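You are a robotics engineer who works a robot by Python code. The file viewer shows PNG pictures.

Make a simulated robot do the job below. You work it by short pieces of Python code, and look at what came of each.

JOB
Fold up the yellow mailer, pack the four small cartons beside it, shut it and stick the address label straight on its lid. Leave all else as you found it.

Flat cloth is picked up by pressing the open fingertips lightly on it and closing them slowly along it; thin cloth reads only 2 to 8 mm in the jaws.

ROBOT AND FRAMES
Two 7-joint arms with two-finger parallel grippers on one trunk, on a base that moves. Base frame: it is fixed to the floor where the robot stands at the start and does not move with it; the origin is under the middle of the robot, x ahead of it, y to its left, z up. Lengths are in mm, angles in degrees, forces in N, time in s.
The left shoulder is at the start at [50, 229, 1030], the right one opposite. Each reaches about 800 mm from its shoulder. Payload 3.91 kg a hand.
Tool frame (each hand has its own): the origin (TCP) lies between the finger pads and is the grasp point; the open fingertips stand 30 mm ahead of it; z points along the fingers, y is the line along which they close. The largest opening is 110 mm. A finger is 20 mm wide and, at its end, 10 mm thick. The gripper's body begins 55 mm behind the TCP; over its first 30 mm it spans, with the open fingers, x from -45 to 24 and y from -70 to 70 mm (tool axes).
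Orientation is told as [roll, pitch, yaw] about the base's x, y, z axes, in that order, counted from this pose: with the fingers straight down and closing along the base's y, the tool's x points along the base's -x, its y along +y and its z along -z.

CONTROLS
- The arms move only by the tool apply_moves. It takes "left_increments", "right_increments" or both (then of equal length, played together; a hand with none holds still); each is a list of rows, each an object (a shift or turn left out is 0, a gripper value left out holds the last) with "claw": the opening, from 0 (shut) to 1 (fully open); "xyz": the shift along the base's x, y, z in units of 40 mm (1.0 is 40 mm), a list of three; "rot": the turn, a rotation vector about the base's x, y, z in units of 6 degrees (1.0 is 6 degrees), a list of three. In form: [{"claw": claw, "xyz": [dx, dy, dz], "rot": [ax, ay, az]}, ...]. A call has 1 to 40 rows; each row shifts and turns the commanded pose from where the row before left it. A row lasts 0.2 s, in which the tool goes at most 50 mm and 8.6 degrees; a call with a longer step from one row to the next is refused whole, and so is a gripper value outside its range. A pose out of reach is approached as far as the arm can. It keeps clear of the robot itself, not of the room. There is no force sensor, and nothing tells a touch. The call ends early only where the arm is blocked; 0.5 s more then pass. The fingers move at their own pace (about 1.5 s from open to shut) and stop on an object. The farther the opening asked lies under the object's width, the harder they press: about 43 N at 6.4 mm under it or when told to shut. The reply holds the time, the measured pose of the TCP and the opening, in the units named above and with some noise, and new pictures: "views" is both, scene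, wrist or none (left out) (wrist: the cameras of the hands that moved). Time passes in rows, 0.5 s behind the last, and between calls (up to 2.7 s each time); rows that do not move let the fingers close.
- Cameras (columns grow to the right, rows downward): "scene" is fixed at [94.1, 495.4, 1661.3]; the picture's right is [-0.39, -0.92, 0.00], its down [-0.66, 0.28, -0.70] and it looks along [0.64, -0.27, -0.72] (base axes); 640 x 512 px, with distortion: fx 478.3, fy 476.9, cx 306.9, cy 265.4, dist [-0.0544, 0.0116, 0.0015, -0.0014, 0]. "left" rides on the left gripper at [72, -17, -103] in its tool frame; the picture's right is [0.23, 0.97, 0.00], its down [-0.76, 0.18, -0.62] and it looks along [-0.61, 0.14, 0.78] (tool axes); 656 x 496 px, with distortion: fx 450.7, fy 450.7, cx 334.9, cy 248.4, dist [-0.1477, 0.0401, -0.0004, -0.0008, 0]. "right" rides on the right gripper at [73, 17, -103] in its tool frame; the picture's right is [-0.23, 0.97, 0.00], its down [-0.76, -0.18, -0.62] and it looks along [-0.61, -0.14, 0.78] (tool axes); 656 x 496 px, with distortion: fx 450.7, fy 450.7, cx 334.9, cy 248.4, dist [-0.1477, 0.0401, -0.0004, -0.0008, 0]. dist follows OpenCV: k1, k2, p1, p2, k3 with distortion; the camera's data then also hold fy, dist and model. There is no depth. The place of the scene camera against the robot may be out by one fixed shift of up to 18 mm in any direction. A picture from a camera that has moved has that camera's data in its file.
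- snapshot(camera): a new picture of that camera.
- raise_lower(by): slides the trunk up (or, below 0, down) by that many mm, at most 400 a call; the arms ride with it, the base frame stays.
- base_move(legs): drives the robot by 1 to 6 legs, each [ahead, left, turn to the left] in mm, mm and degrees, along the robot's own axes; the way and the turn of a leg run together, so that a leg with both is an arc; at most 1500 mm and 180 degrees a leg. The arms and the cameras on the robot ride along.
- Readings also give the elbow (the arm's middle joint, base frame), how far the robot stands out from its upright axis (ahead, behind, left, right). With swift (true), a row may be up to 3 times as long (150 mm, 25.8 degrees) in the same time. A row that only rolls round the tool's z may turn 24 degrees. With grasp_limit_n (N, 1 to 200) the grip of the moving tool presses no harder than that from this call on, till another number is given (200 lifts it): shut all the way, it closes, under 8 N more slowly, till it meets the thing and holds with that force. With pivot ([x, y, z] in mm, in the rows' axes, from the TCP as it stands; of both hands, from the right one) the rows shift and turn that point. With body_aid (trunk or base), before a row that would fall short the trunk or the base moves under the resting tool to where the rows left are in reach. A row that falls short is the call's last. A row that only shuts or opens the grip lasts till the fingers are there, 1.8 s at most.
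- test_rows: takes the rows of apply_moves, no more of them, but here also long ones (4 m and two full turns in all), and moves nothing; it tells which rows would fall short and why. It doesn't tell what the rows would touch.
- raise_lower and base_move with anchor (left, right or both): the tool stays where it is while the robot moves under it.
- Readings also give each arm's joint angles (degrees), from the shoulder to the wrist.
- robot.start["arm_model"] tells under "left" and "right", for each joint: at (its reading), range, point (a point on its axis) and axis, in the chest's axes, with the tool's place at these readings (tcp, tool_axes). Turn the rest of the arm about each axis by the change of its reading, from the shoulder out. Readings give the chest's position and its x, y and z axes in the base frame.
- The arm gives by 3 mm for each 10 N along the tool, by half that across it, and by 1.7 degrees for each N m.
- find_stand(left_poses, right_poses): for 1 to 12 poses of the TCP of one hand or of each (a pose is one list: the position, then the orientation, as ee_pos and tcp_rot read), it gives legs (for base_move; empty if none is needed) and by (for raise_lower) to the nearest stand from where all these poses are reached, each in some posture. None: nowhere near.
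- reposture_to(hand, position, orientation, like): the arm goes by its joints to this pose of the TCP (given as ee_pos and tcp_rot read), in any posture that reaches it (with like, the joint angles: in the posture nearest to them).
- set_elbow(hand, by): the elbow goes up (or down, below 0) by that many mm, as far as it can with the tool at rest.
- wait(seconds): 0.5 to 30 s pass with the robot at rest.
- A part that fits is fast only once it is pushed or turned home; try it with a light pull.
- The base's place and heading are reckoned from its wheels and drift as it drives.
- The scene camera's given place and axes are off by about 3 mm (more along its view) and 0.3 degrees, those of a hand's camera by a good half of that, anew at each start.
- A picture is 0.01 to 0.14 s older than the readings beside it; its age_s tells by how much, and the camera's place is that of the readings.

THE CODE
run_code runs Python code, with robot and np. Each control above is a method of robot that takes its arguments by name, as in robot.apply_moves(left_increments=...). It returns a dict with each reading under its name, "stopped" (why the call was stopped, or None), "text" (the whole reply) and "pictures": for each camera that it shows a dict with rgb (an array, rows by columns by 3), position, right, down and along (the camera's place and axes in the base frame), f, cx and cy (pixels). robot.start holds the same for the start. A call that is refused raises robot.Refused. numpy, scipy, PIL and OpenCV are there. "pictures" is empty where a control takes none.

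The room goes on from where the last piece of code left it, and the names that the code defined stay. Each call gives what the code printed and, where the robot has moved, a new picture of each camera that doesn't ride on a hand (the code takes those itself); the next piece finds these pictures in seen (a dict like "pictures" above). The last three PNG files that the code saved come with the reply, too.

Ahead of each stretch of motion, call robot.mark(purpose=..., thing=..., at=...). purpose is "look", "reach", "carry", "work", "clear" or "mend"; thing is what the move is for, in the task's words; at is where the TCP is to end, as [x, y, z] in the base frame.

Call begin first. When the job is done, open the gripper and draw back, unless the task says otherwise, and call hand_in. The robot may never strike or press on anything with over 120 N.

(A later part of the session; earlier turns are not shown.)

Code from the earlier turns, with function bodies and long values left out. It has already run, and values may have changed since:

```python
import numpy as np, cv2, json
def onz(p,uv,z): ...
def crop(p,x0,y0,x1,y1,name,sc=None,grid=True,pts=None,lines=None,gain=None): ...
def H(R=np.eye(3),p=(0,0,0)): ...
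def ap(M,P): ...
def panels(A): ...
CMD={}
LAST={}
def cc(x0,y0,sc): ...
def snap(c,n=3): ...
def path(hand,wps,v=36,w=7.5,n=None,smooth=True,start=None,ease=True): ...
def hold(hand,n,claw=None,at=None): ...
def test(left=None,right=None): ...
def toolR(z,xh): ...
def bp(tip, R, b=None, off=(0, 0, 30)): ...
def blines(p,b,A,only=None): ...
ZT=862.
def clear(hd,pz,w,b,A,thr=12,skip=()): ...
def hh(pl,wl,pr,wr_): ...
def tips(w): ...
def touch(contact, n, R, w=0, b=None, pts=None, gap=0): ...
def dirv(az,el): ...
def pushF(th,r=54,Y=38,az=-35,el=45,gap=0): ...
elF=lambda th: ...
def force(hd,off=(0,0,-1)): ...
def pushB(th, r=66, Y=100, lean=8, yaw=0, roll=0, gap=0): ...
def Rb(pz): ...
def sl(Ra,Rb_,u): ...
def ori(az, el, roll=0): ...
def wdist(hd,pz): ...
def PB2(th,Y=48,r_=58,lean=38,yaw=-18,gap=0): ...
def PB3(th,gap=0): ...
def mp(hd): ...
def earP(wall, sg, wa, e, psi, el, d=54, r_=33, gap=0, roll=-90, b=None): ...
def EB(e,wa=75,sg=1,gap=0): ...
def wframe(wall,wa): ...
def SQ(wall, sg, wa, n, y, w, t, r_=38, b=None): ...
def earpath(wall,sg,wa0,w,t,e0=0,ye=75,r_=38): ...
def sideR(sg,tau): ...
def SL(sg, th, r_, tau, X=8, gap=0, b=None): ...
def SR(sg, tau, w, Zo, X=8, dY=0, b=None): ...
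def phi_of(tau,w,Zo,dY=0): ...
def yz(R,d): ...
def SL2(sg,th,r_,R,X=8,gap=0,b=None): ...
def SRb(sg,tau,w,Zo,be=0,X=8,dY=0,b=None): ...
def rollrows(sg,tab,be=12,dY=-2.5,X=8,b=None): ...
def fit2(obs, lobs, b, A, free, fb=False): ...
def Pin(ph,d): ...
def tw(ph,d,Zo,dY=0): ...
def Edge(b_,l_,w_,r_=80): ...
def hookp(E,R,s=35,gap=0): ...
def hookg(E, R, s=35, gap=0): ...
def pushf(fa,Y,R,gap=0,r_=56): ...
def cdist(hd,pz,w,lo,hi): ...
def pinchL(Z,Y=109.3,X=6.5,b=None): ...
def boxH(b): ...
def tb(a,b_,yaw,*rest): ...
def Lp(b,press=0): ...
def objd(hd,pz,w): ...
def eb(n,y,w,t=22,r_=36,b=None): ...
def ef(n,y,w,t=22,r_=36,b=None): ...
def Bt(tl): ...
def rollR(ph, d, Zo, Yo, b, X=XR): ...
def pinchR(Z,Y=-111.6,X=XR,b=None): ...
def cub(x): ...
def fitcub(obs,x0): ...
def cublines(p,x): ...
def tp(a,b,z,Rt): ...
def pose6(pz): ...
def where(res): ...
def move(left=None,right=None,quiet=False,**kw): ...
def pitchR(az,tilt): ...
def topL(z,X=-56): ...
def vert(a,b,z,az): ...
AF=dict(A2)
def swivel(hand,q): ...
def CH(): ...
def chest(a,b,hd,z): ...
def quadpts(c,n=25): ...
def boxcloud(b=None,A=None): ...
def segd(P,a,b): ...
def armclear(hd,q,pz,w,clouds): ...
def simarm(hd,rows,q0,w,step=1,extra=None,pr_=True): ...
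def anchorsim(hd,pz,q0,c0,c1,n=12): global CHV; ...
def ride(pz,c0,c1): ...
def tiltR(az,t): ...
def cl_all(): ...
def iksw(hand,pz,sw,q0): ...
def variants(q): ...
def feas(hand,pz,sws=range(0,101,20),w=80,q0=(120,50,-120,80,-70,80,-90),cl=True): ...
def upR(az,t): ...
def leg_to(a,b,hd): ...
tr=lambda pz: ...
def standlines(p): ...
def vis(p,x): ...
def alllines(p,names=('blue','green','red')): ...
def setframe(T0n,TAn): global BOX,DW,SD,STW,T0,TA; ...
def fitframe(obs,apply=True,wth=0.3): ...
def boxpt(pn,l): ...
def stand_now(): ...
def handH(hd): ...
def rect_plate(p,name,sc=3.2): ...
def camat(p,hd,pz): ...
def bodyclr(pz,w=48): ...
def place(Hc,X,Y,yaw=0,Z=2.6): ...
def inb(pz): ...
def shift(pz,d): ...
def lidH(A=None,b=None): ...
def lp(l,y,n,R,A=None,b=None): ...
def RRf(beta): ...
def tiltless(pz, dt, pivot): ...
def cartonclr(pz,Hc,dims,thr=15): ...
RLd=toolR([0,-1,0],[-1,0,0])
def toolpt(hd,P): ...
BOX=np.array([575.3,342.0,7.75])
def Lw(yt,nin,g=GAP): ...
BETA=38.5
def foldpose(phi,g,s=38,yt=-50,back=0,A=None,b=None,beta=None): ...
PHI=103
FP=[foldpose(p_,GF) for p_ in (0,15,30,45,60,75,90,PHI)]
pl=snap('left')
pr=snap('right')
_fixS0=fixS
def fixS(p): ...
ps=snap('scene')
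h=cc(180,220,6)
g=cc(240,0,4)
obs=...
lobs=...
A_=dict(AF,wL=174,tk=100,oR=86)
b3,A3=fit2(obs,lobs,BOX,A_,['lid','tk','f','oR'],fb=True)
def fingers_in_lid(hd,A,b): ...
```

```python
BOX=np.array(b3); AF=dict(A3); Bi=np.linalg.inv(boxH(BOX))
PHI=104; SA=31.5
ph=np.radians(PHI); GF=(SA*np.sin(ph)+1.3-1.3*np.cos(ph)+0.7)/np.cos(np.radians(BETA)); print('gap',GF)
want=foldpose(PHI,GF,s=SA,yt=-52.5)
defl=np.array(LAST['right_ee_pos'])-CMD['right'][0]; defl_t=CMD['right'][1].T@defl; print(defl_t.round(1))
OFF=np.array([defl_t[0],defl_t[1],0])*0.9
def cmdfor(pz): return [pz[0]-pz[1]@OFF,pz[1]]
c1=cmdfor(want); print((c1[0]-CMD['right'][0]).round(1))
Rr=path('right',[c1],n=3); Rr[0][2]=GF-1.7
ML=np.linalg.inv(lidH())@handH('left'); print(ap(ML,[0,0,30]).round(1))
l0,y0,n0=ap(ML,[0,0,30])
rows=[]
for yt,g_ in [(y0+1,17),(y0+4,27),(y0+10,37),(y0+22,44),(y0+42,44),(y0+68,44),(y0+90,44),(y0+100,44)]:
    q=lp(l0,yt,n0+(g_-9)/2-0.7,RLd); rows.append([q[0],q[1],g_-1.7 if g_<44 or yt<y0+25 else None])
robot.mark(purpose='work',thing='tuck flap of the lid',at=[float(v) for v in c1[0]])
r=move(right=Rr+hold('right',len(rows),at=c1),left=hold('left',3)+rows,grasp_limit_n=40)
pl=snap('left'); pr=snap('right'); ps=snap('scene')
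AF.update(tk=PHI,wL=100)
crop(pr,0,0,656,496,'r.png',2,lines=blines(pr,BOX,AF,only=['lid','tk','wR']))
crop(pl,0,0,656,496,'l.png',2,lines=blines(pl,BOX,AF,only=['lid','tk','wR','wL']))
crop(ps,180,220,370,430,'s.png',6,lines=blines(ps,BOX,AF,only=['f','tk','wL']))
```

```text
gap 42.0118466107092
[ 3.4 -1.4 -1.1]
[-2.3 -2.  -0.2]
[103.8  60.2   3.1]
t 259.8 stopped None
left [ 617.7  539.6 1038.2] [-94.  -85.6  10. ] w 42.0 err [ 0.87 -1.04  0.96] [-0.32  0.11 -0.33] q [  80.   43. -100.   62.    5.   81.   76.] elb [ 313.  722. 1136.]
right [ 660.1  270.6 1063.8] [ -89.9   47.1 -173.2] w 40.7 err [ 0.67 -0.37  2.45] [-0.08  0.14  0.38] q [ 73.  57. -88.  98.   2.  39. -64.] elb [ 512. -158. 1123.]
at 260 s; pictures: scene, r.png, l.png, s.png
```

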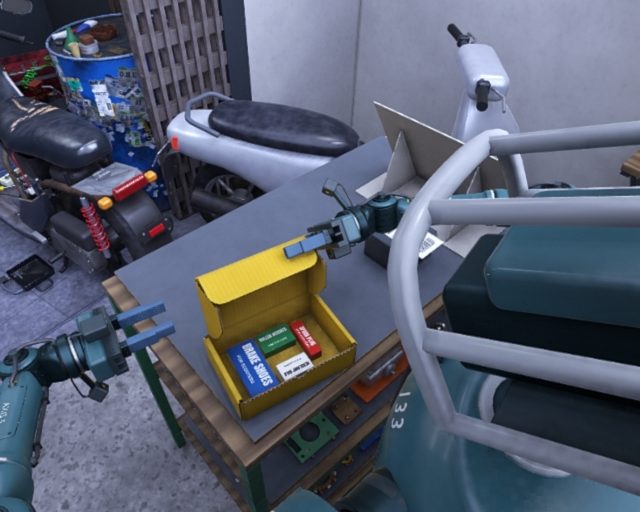

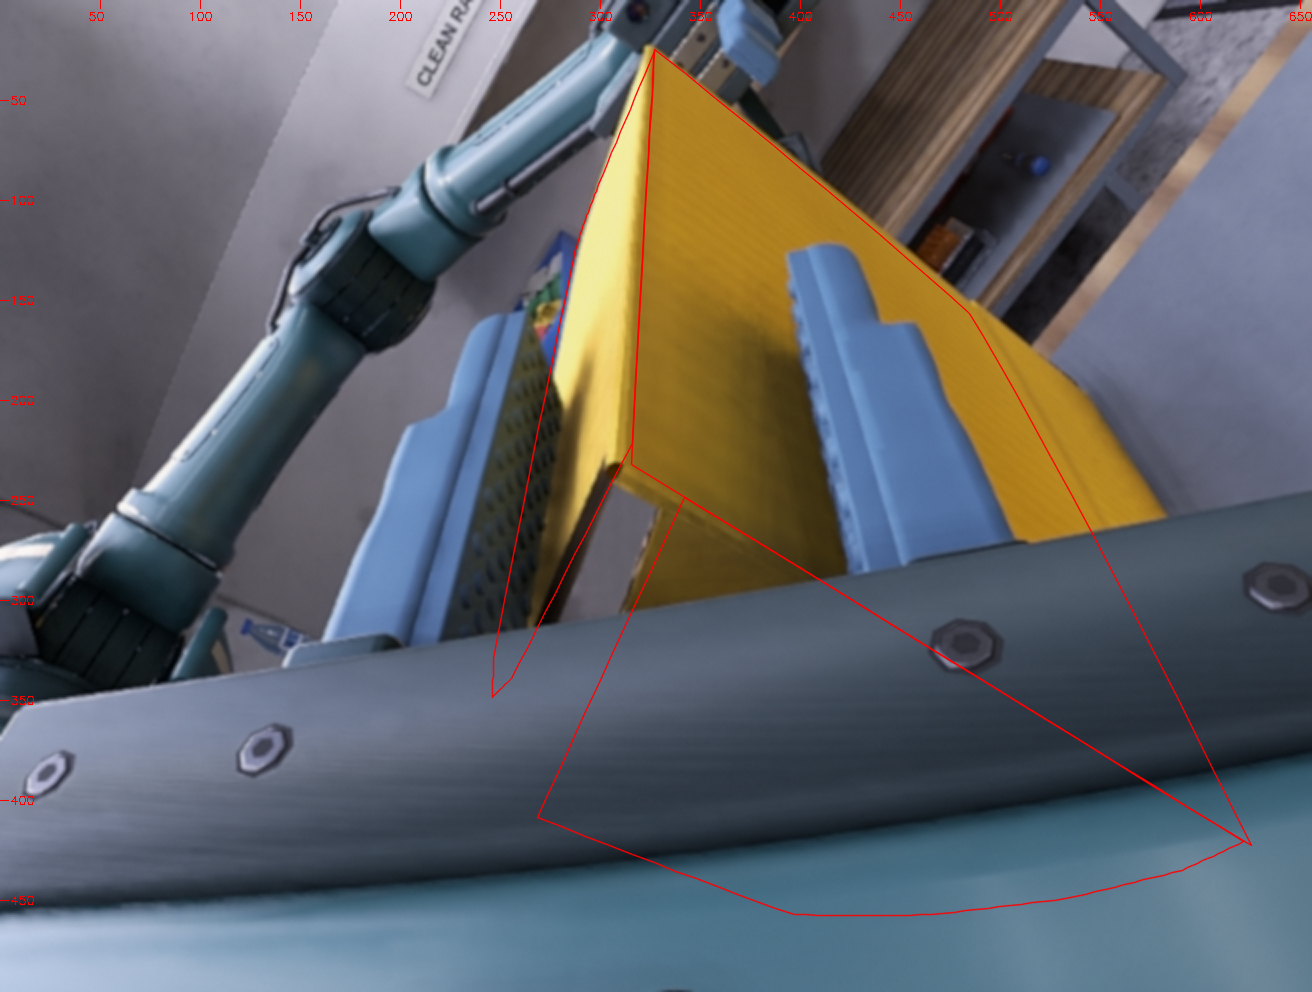

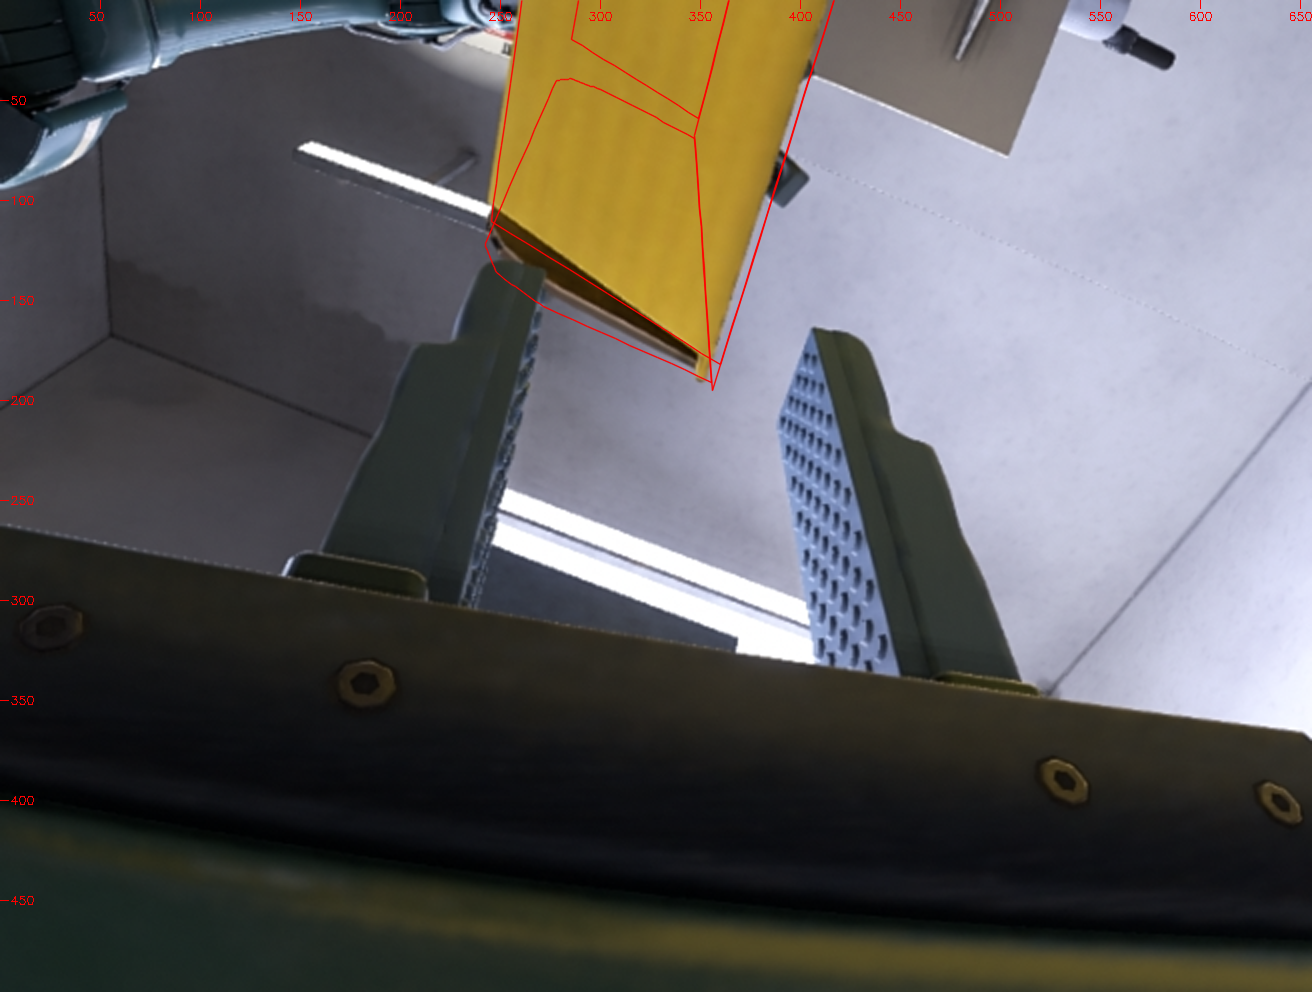

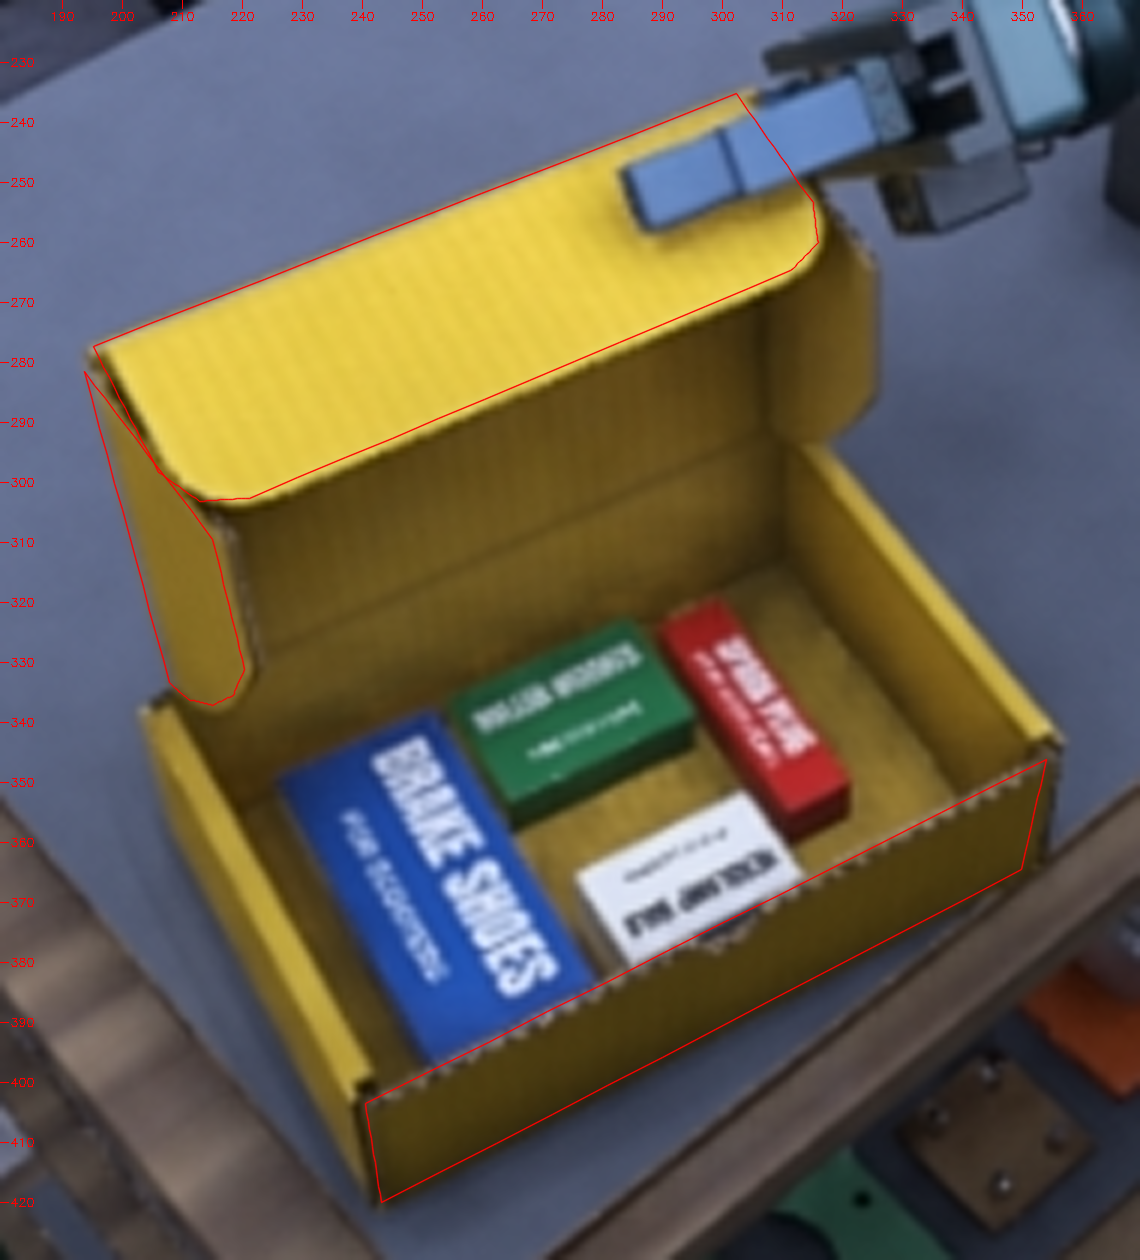

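```python
obs=[(pr,(307,234),'lid',(143.5,-105)),(pr,(324,24),'lid',(143.5,105)),(pl,(245.5,103.5),'wL',(117,60)),(pl,(350,189),'lid',(143.5,105)),(ps,h(232,528),'wL',(117,60)),(ps,h(877,265),'wR',(117,-60)),
     (ps,h(376,1204),'base',(-75.5,116)),(ps,h(1043,862),'base',(-75.5,-116)),(ps,h(1060,737),'oR',(-75,-68)),(ps,h(357,1092),'oL',(-75,68)),(ps,h(143,716),'oL',(75,68))]
lobs=[(pr,(277,309),'tk',(0,-101),(45,-101)),(ps,h(400,443),'tk',(63,80,-1.3),(63,-80,-1.3)),(ps,h(700,318),'tk',(63,80,-1.3),(63,-80,-1.3)),(pl,(275,141),'tk',(0,101),(45,101)),(pl,(330,172),'tk',(0,101),(45,101)),(ps,h(257,640),'wL',(63,60),(117,60)),
      (pl,(258,0),'wL',(63,60),(117,60)),(pl,(410,0),'lid',(0,105,-1.3),(140,105,-1.3))]
b3,A3=fit2(obs,lobs,BOX,AF,['lid','tk','wL','wR'],fb=True); print(BOX)
fingers_in_lid('right',A3,b3)
Bi3=np.linalg.inv(boxH(b3))
print('blue top corners',[ap(Bi3,onz(ps,h(*uv),ZT+28.3).ravel()).round(1).tolist() for uv in [(279,779),(440,712),(425,1062),(600,985)]])
print('white',[ap(Bi3,onz(ps,h(*uv),ZT+30).ravel()).round(1).tolist() for uv in [(576,876),(742,793),(803,878)]])
```

```text
box [572.7 343.4   6.6] {'lid': -3.3, 'tk': 109.6, 'wL': 105.3, 'wR': 84.5} res [ 4.3  3.9  0.6  3.8 -0.9  0.7  0.7  3.9  0.6  0.8 -0.1 -0.2  0.3  2.  -0.6  0.9  1.   0.3 -0.4  1.6  0.3 -0.7  4.1 -1.  -0.6  4.2  4.3 -0.6  1.1  2.4]
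[574.66 344.56   6.34]
A [136.7 -54.4  29.9] s 30.4 gap 2.3
A [ 136.8 -104.4   29.8] s 30.3 gap 2.4
B [110.3 -54.4  -3.2] gap 1.9
B [ 110.3 -104.4   -3.3] gap 2.0
blue top corners [[59.8, 83.2, 28.3], [57.2, 28.1, 28.3], [-52.1, 86.8, 28.3], [-55.7, 30.8, 28.3]]
white [[-19.8, 19.7, 30.0], [-19.5, -39.2, 30.0], [-55.6, -39.7, 30.0]]
at 260 s; pictures: none, as the robot has not moved
```

```python
BOX=np.array([573.4,343.8,6.5]); AF=dict(A3,tk=107,wL=104); Bi=np.linalg.inv(boxH(BOX))
def swing(pz,a0,a1,n):
    M0=np.linalg.inv(lidH(dict(AF,lid=a0)))@H(pz[1],pz[0]); out=[]
    wt=np.ones(n); wt[0]=.6; wt[-1]=.5
    for a_ in a0+(a1-a0)*np.cumsum(wt)/wt.sum():
        M=lidH(dict(AF,lid=a_))@M0; out.append([M[:3,3],M[:3,:3],None])
    return out
LID0=AF['lid']; C0=[CMD['right'][0].copy(),CMD['right'][1].copy()]
S_=swing(C0,LID0,42,8)
t=test(right=S_+swing(S_[-1],42,74,5))
robot.mark(purpose='work',thing='mailer lid',at=[float(v) for v in swing(C0,LID0,74,2)[-1][0]])
r=move(right=S_)
pl=snap('left'); pr=snap('right'); ps=snap('scene')
AF['lid']=42
crop(pr,0,0,656,496,'r.png',2,lines=blines(pr,BOX,AF,only=['lid','tk','wR']))
crop(ps,180,230,400,430,'s.png',6,lines=blines(ps,BOX,AF,only=['f','tk','wL']))
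```

```text
13 rows: every row is in reach
t 261.8 stopped None
left [ 617.6  539.7 1038.3] [-93.8 -85.5  10.1] w 42.0 err [ 0.77 -0.94  1.06] [-0.32  0.21 -0.03] q [  80.   42. -100.   62.    5.   81.   75.] elb [ 310.  723. 1134.]
right [ 566.3  260.2 1027.4] [91.7 88.1  8.3] w 40.4 err [-1.6  -0.35  3.18] [-0.12  0.6   0.21] q [  50.   64.  -74.  116.   -6.   30. -113.] elb [ 464. -196. 1089.]
at 262 s; pictures: scene, r.png, s.png
```

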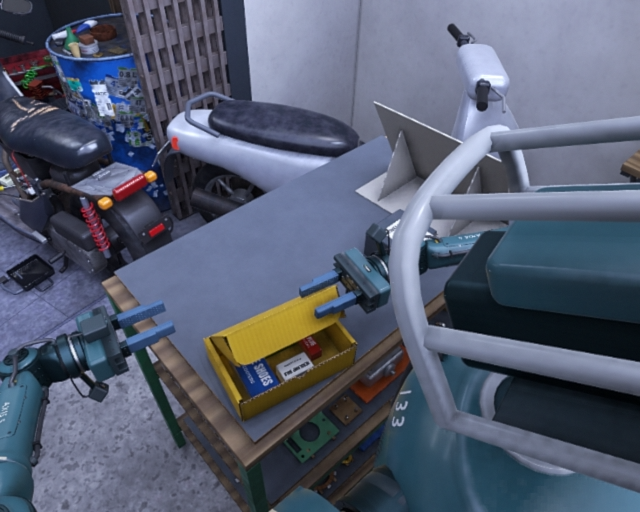

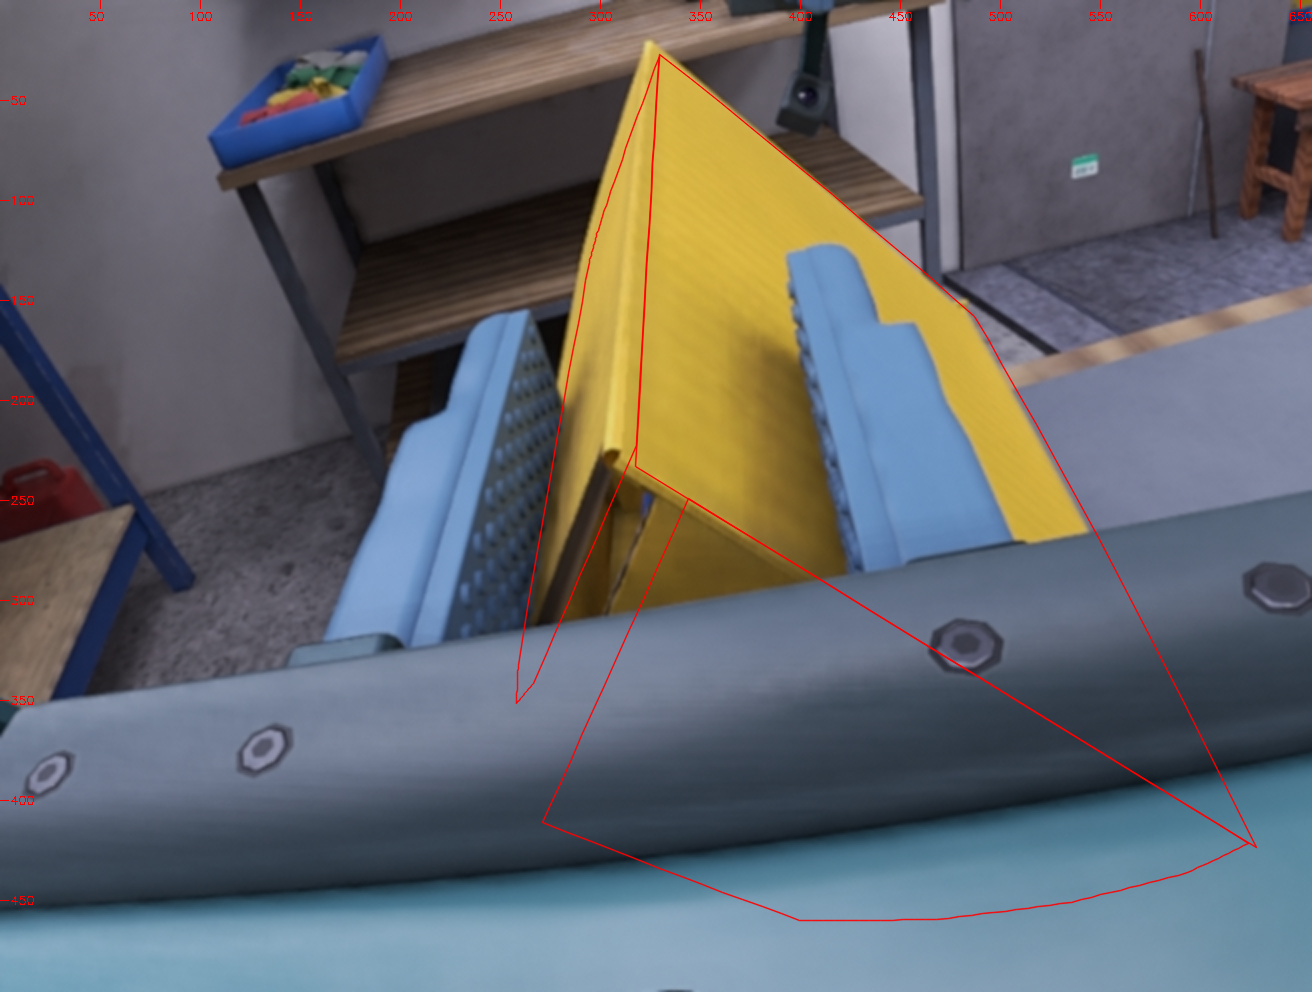

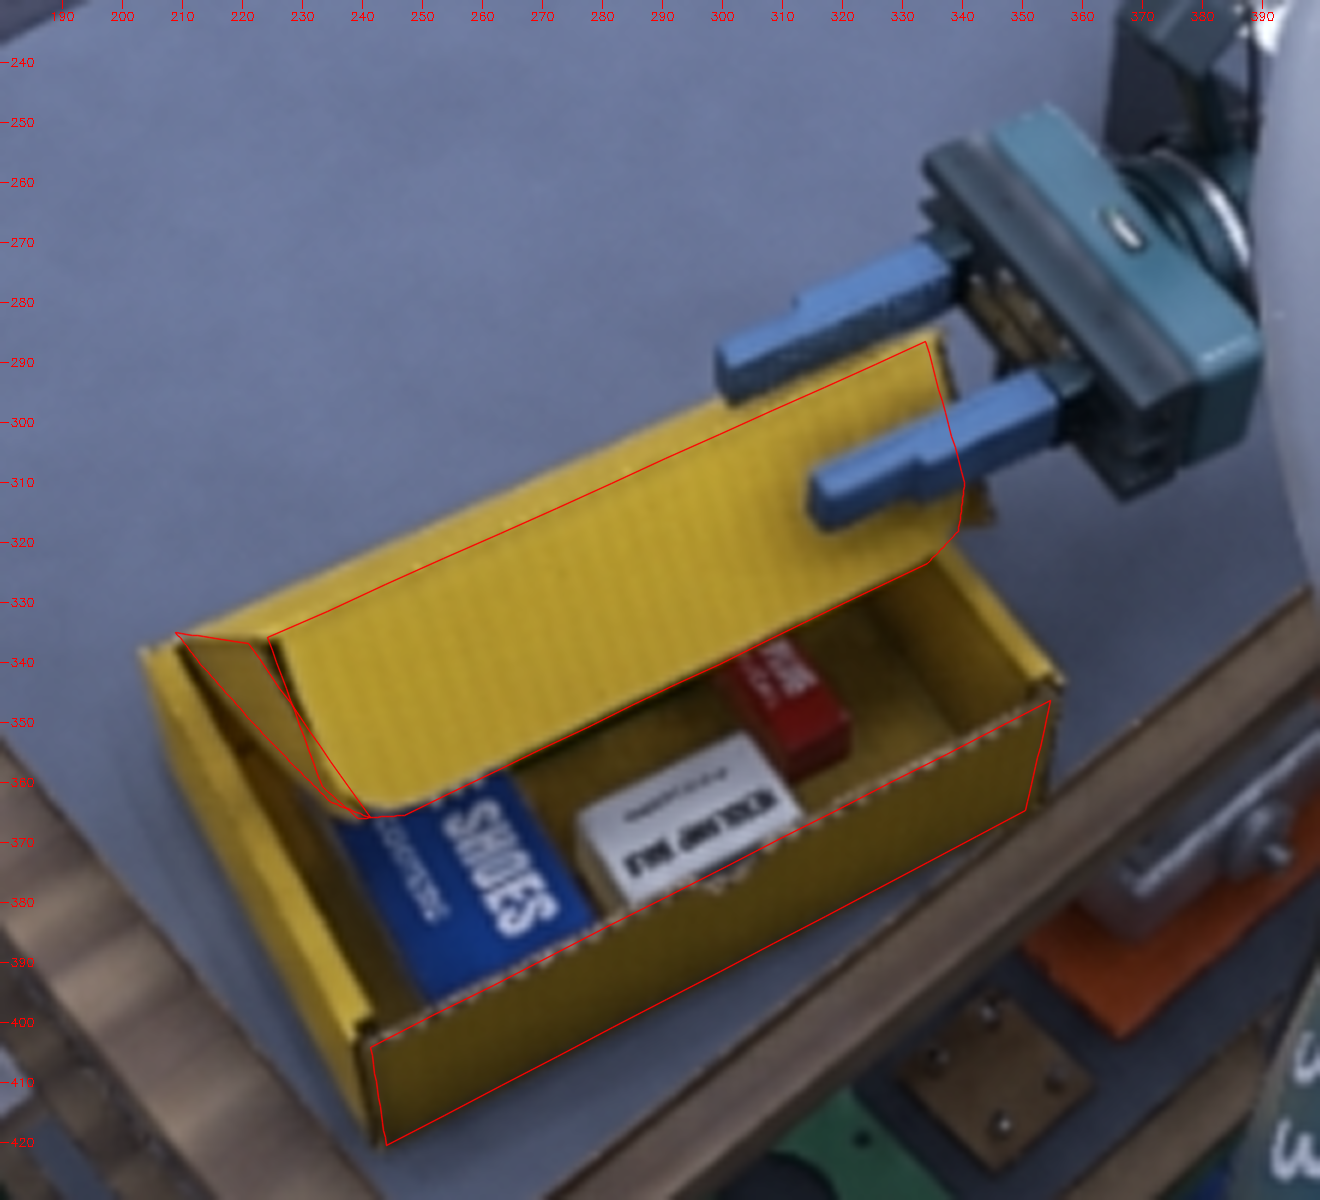

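```python
h=cc(180,230,6)
obs=[(pr,(305,229),'lid',(143.5,-105)),(pr,(325,23),'lid',(143.5,105)),(ps,h(995,521),'wR',(117,-60)),(ps,h(940,333),'lid',(143.5,-105)),(ps,h(272,636),'lid',(143.5,105)),
     (ps,h(376,1146),'base',(-75.5,116)),(ps,h(1043,802),'base',(-75.5,-116)),(ps,h(1060,677),'oR',(-75,-68)),(ps,h(357,1032),'oL',(-75,68)),(ps,h(143,656),'oL',(75,68))]
lobs=[(pr,(274,309),'tk',(0,-101),(45,-101)),(ps,h(450,790),'tk',(63,80,-1.3),(63,-80,-1.3)),(ps,h(850,602),'tk',(63,80,-1.3),(63,-80,-1.3)),(pr,(305,305),'wR',(136,0),(117,-60)),(pr,(543,264),'lid',(0,105,-1.3),(0,-105,-1.3))]
b3,A3=fit2(obs,lobs,BOX,AF,['lid','tk','wR'],fb=True); print(BOX)
fingers_in_lid('right',A3,b3)
crop(ps,300,275,370,365,'s.png',14,lines=blines(ps,b3,A3,only=['wR','iR','oR']),gain=0.7)
crop(ps,300,275,370,365,'s2.png',14,gain=0.7)
```

```text
box [570.  342.9   6.2] {'lid': 41.0, 'tk': 110.0, 'wR': 86.2} res [ 0.9  0.7  2.   1.4  0.5  1.2  0.5  0.6 -2.8  1.   0.6  2.7  0.3  2.4  2.   1.8 -0.1  2.6  1.1 -0.2  0.  -0.3  0.1  0.3 -1. ]
[573.4 343.8   6.5]
A [134.9 -53.9  29.4] s 30.5 gap 0.7
A [ 134.6 -103.9   29.1] s 30.4 gap 0.3
B [108.9 -53.6  -3.8] gap 2.5
B [ 108.7 -103.6   -4. ] gap 2.7
at 262 s; pictures: s.png, s2.png
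```

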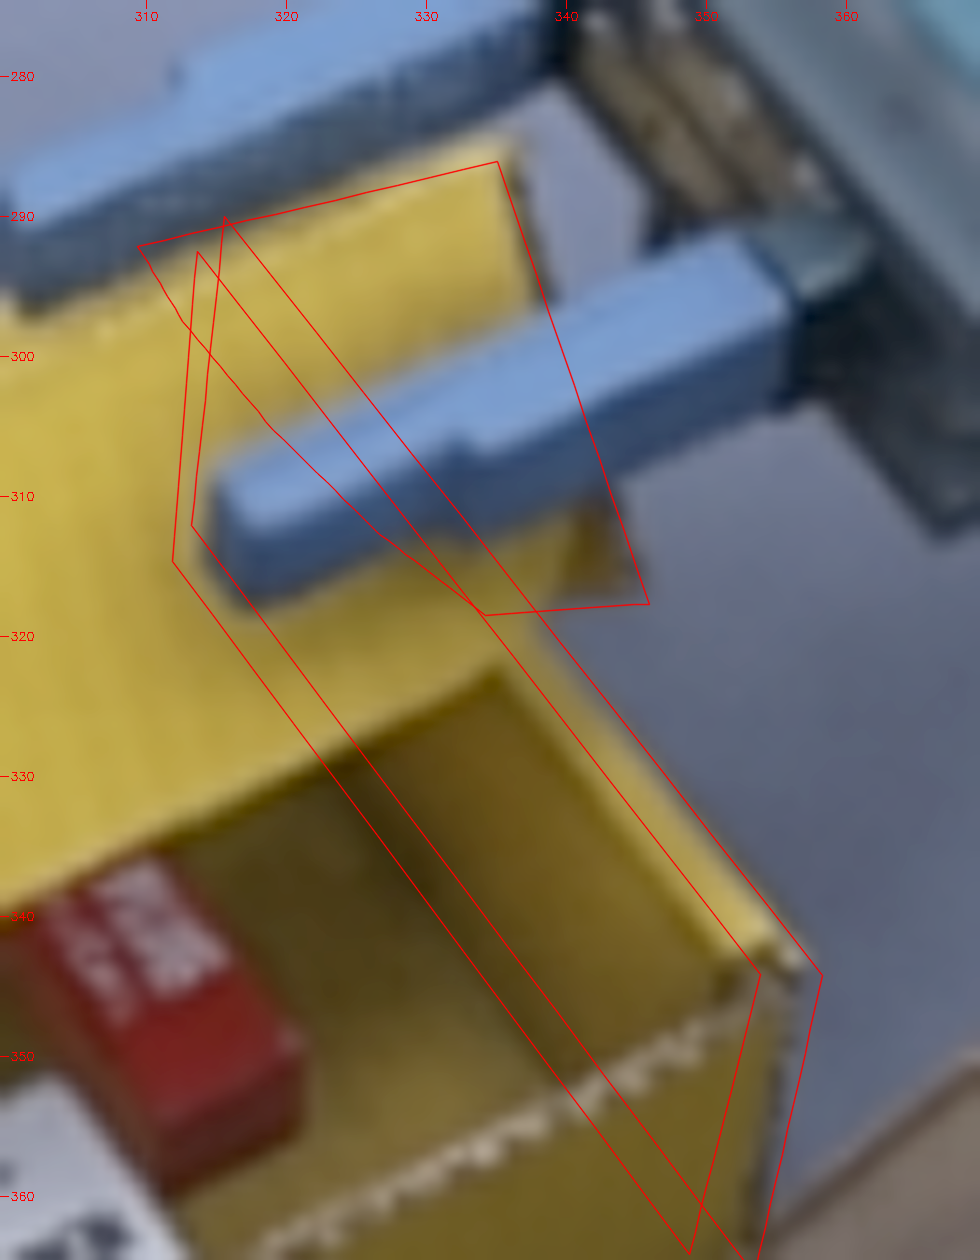

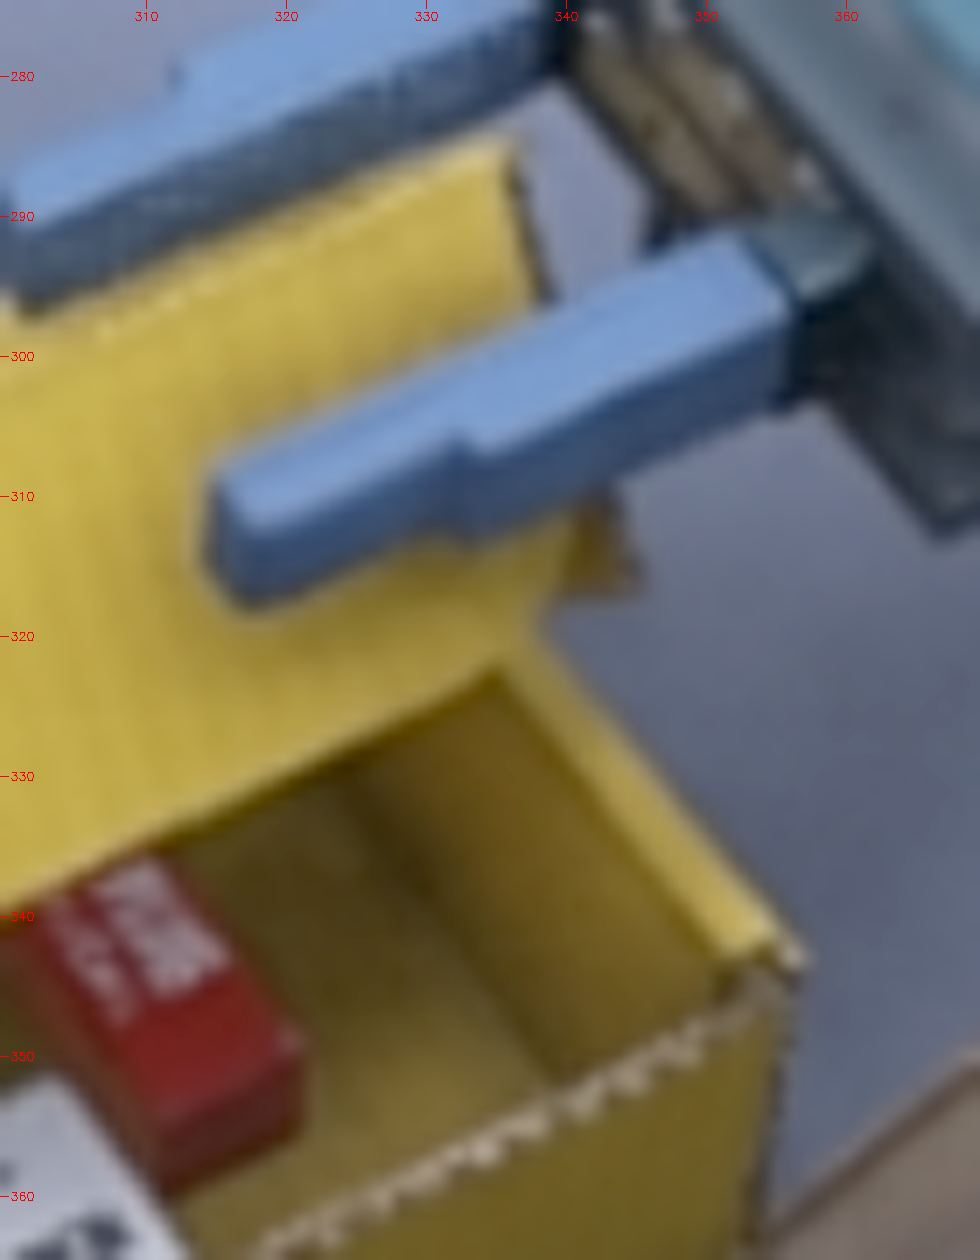

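```python
S2=swing(C0,LID0,74.5,2)[-1]
print([c for c in clear('right',S2,42,BOX,dict(AF,lid=74.5,tk=108),16) if c[2] not in('lid','tk','wR')])
S_=swing(CMD['right'],42,74.5,6)
r=move(right=S_)
pl=snap('left'); pr=snap('right'); ps=snap('scene')
AF.update(lid=73.5,tk=108,wR=87)
crop(pr,0,0,656,496,'r.png',2,lines=blines(pr,BOX,AF,only=['lid','tk','f']))
crop(ps,180,260,400,440,'s.png',6)
```

```text
[(-0.3, 'fin-', 'oR'), (-0.2, 'fin-', 'iR'), (-0.2, 'fin-', 'sR'), (1.2, 'fin-', 'efR'), (3.9, 'fin-', 'f'), (5.6, 'car-', 'oR'), (5.6, 'car-', 'sR'), (8.9, 'tip-', 'f'), (12.6, 'car-', 'iR'), (13.7, 'car-', 'efR'), (14.0, 'car-', 'f'), (15.6, 'body', 'oR'), (15.6, 'body', 'sR')]
t 263.4 stopped None
left [ 617.6  539.5 1038.5] [-93.7 -85.6   9.8] w 42.0 err [ 0.77 -1.14  1.26] [-0.3   0.11 -0.23] q [  80.   43. -100.   62.    5.   81.   75.] elb [ 311.  725. 1136.]
right [530.6 255.5 963.1] [90.  55.1  6.7] w 40.9 err [-2.32 -1.06  1.95] [-0.17  0.09  0.23] q [  32.   61.  -65.  116.  -12.   31. -152.] elb [ 433. -195. 1045.]
at 263 s; pictures: scene, r.png, s.png
```

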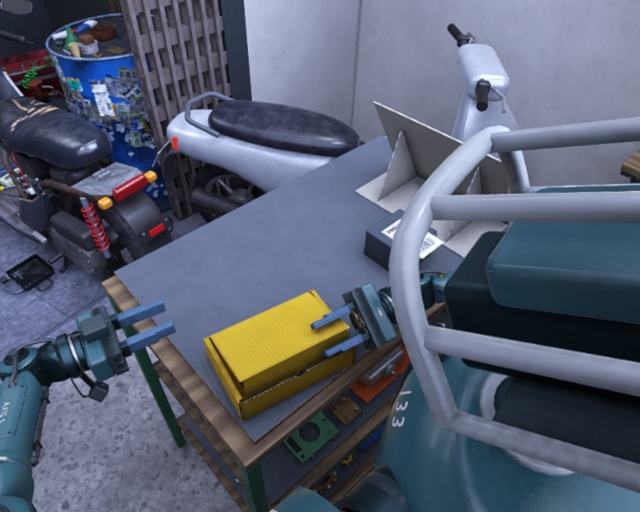

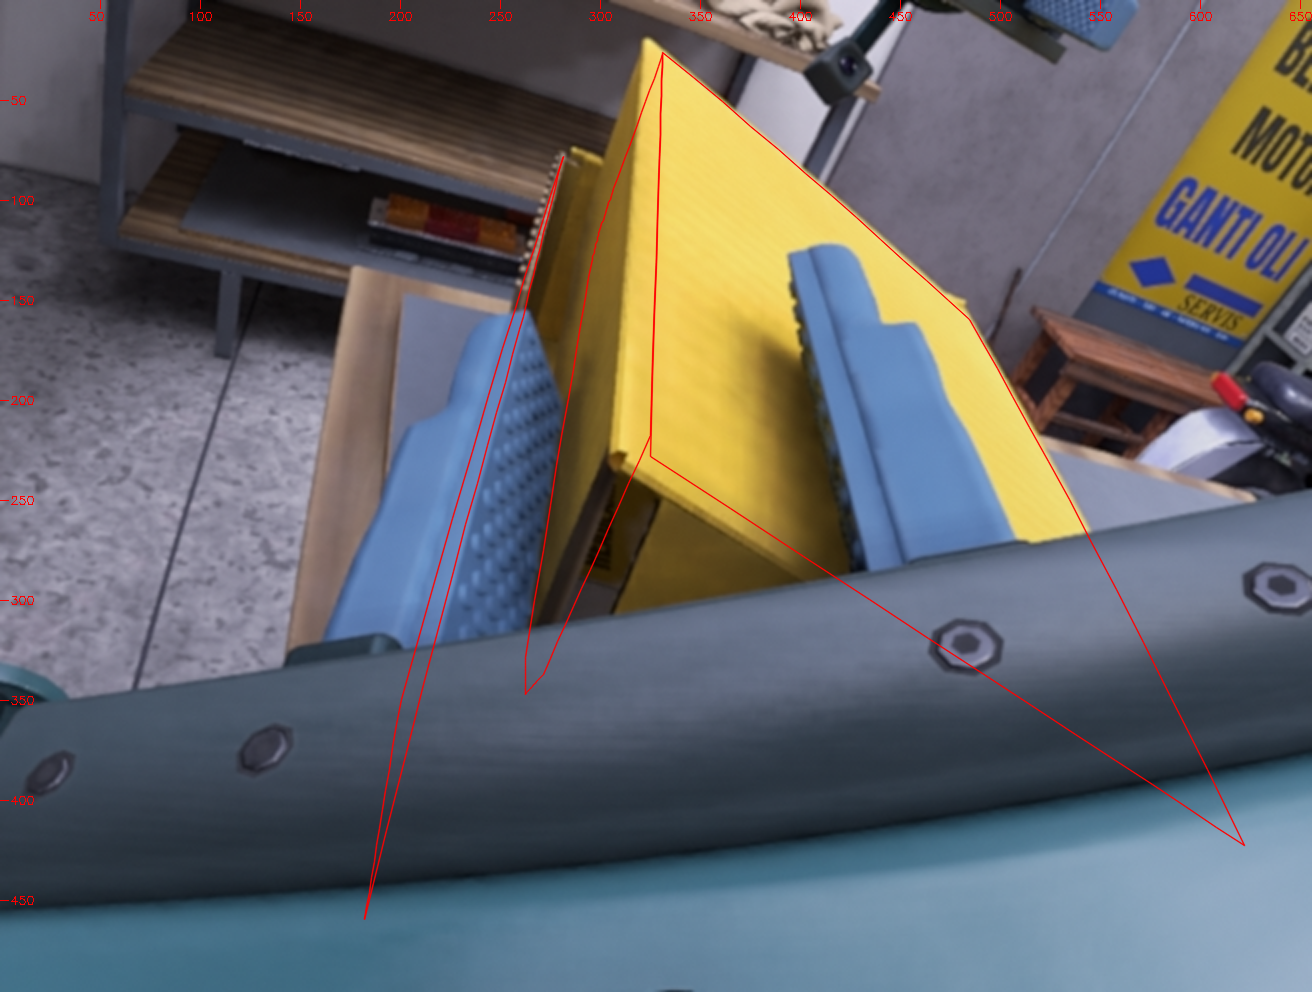

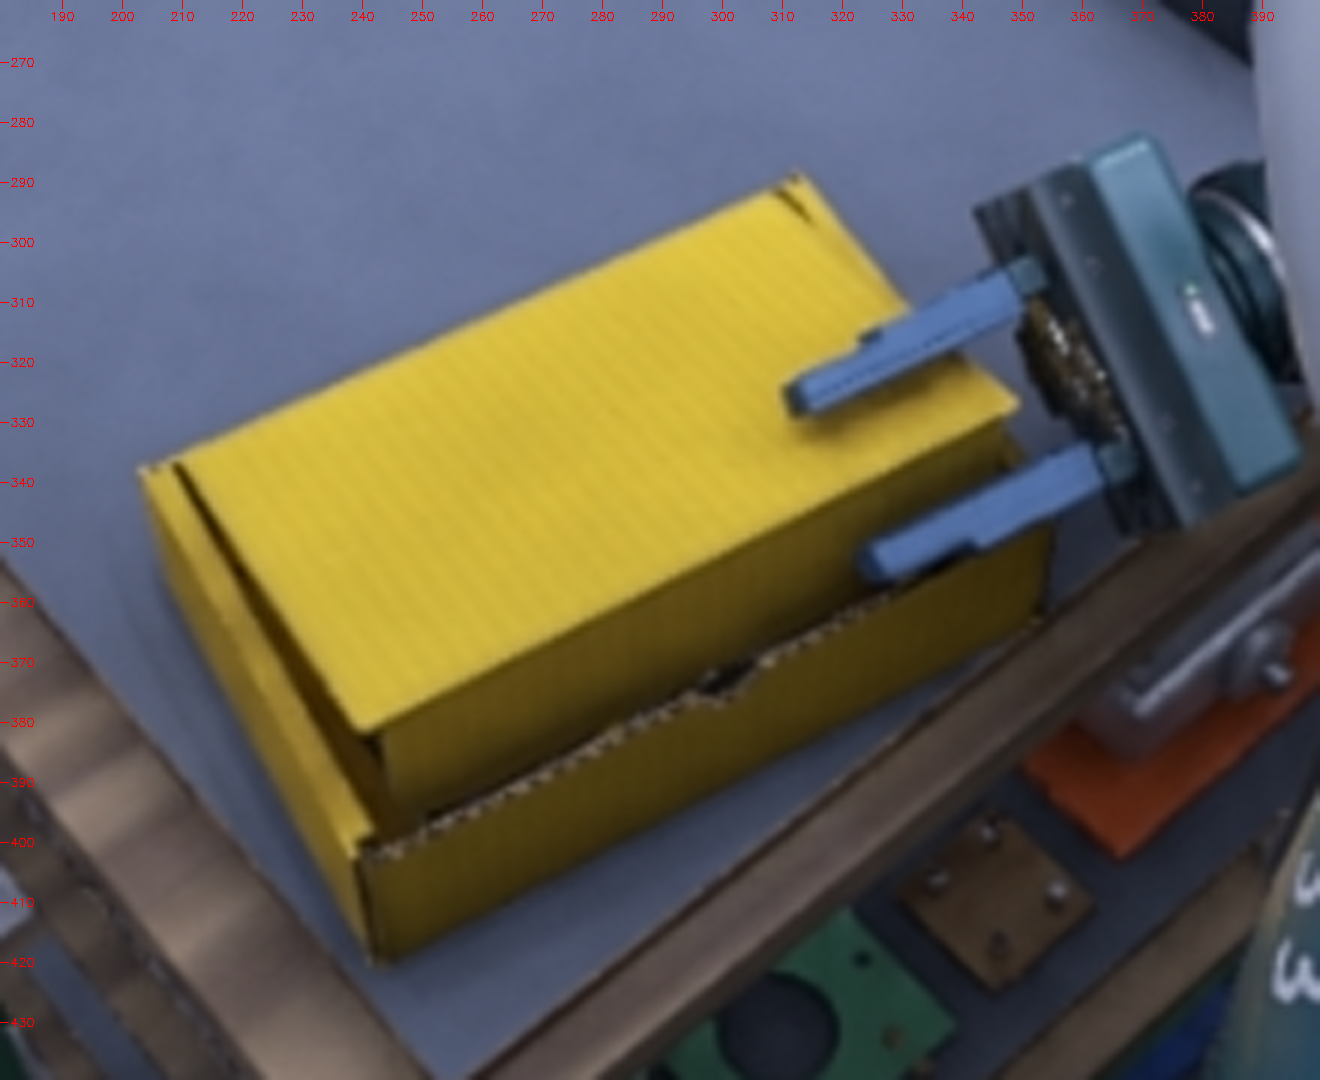

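```python
def pressR(rho,tau): return toolR([0,np.cos(np.radians(tau)),-np.sin(np.radians(tau))],[-np.sin(np.radians(rho)),0,np.cos(np.radians(rho))])
Bc=ap(np.linalg.inv(lidH(dict(AF,lid=74.5)))@H(CMD['right'][1],CMD['right'][0]),[-10,21,28]); print('B commanded in lid frame',Bc.round(1))
def Bpose(lid,rho,tau,g_,n=None,l=None):
    P=ap(panels(dict(AF,lid=lid))['lid'][0],[Bc[0] if l is None else l,Bc[1],Bc[2] if n is None else n])
    return bp(P,pressR(rho,tau),off=(-10,g_/2,28))
seq=[(74.5,30,1,45,-2.4),(74.8,23,3,50,-2.0),(75.5,16,5,55,-1.5),(77.5,10,7,60,-1.0),(80.5,6,8,60,-0.6),(84,4,9,60,-0.4),(87.5,3,9,60,-0.3),(90.5,3,9,60,-0.2),(92.3,3,9,60,0)]
PRS=[]
for lid,rho,tau,g_,n_ in seq:
    q=Bpose(lid,rho,tau,g_,n_); PRS.append([q[0],q[1],g_-1.7 if (not PRS or g_!=seq[len(PRS)-1][3]) else None])
    tk=108 if lid<74.7 else 98-(lid-74)*0.7
    Ae=ap(Bi@H(q[1],q[0]),[-10,-g_/2,-20]); Be=ap(Bi@H(q[1],q[0]),[-10,g_/2,28])
    print(lid,Ae.round(),Be.round(1),[c for c in clear('right',q,g_,BOX,dict(AF,lid=lid,tk=tk),9) if c[2] not in('lid',)][:4])
simarm('right',PRS,LAST['right_joint angles'],60,4); t=test(right=PRS)
```

```text
B commanded in lid frame [107.9 -54.1  -2.2]
74.5 [ -66. -103.   82.] [-27.1 -54.1 103.2] [(1.4, 'fin+', 'wR'), (2.5, 'fin-', 'f'), (3.3, 'tip-', 'tk'), (3.4, 'fin-', 'tk')]
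74.8 [ -73. -103.   85.] [-27.4 -54.1 102.3] [(2.5, 'fin+', 'wR'), (5.3, 'tip-', 'tk'), (5.4, 'fin-', 'tk'), (7.9, 'tip-', 'f')]
75.5 [ -81. -103.   90.] [-27.9 -54.1 100.6] [(3.6, 'fin+', 'wR')]
77.5 [ -88. -103.   92.] [-29.  -54.1  96.5] [(4.9, 'fin+', 'wR')]
80.5 [ -90. -103.   91.] [-30.3 -54.1  90.5] [(5.3, 'fin+', 'wR')]
84 [ -91. -102.   87.] [-31.4 -54.1  83.8] [(6.0, 'fin+', 'wR')]
87.5 [ -92. -102.   82.] [-32.  -54.1  77.2] [(5.9, 'fin+', 'wR')]
90.5 [ -92. -102.   76.] [-32.2 -54.1  71.4] [(5.9, 'fin+', 'wR'), (8.8, 'fin+', 'iR'), (8.8, 'fin+', 'sR')]
92.3 [ -92. -102.   72.] [-32.2 -54.1  67.8] [(5.2, 'fin+', 'iR'), (5.2, 'fin+', 'sR'), (5.7, 'fin+', 'wR'), (6.7, 'fin+', 'oR')]
0 [  30. -175.  101.] [  34.   62.  -67.  116.  -11.   30. -147.] 0.0 sw 95 d 357 {'stand': (165, 'elb'), 'disp': (35, 'wrist'), 'box': (2, 'tip-')}
4 [  21. -172.   97.] [  47.   65.  -81.  121.  -12.   23. -119.] 0.0 sw 89 d 336 {'stand': (144, 'elb'), 'disp': (54, 'wrist'), 'box': (-6, 'fin+')}
8 [  20. -171.   76.] [  46.   64.  -82.  119.  -12.   23. -119.] 0.0 sw 88 d 345 {'stand': (144, 'elb'), 'disp': (51, 'wrist'), 'box': (-6, 'fin+')}
min {'stand': (142, 'elb', 5), 'disp': (35, 'wrist', 0), 'box': (-7, 'fin+', 5)} maxerr 0.0
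9 rows: every row is in reach
at 263 s; pictures: scene
```

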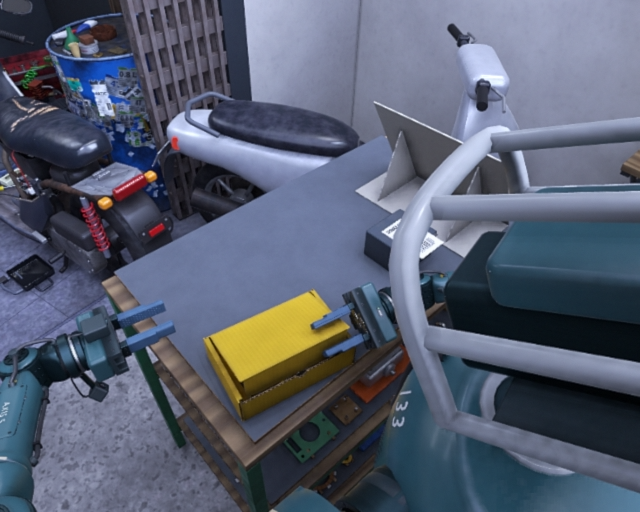

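```python
robot.mark(purpose='work',thing='mailer lid',at=[float(v) for v in PRS[-1][0]])
r=move(right=PRS)
pl=snap('left'); pr=snap('right'); ps=snap('scene')
AF.update(lid=91,tk=86,wR=89)
print(force('right',off=(0,0,0)).round(1))
crop(pr,0,0,656,496,'r.png',2,lines=blines(pr,BOX,AF,only=['lid','f']))
crop(ps,180,260,400,440,'s.png',6)
```

```text
t 265.5 stopped None
left [ 617.9  539.5 1038.1] [-93.7 -85.6   9.8] w 42.0 err [ 1.07 -1.14  0.86] [-0.3   0.11 -0.23] q [  80.   43. -100.   62.    5.   81.   75.] elb [ 311.  725. 1136.]
right [520.2 256.6 943.4] [ 19.   80.3 -64.2] w 58.4 err [-0.03 -0.16  0.89] [-0.15 -0.16  0.07] q [  46.   64.  -83.  119.  -12.   23. -119.] elb [ 452. -199. 1079.]
[-0.3 -0.1  5.8]
at 266 s; pictures: scene, r.png, s.png
```

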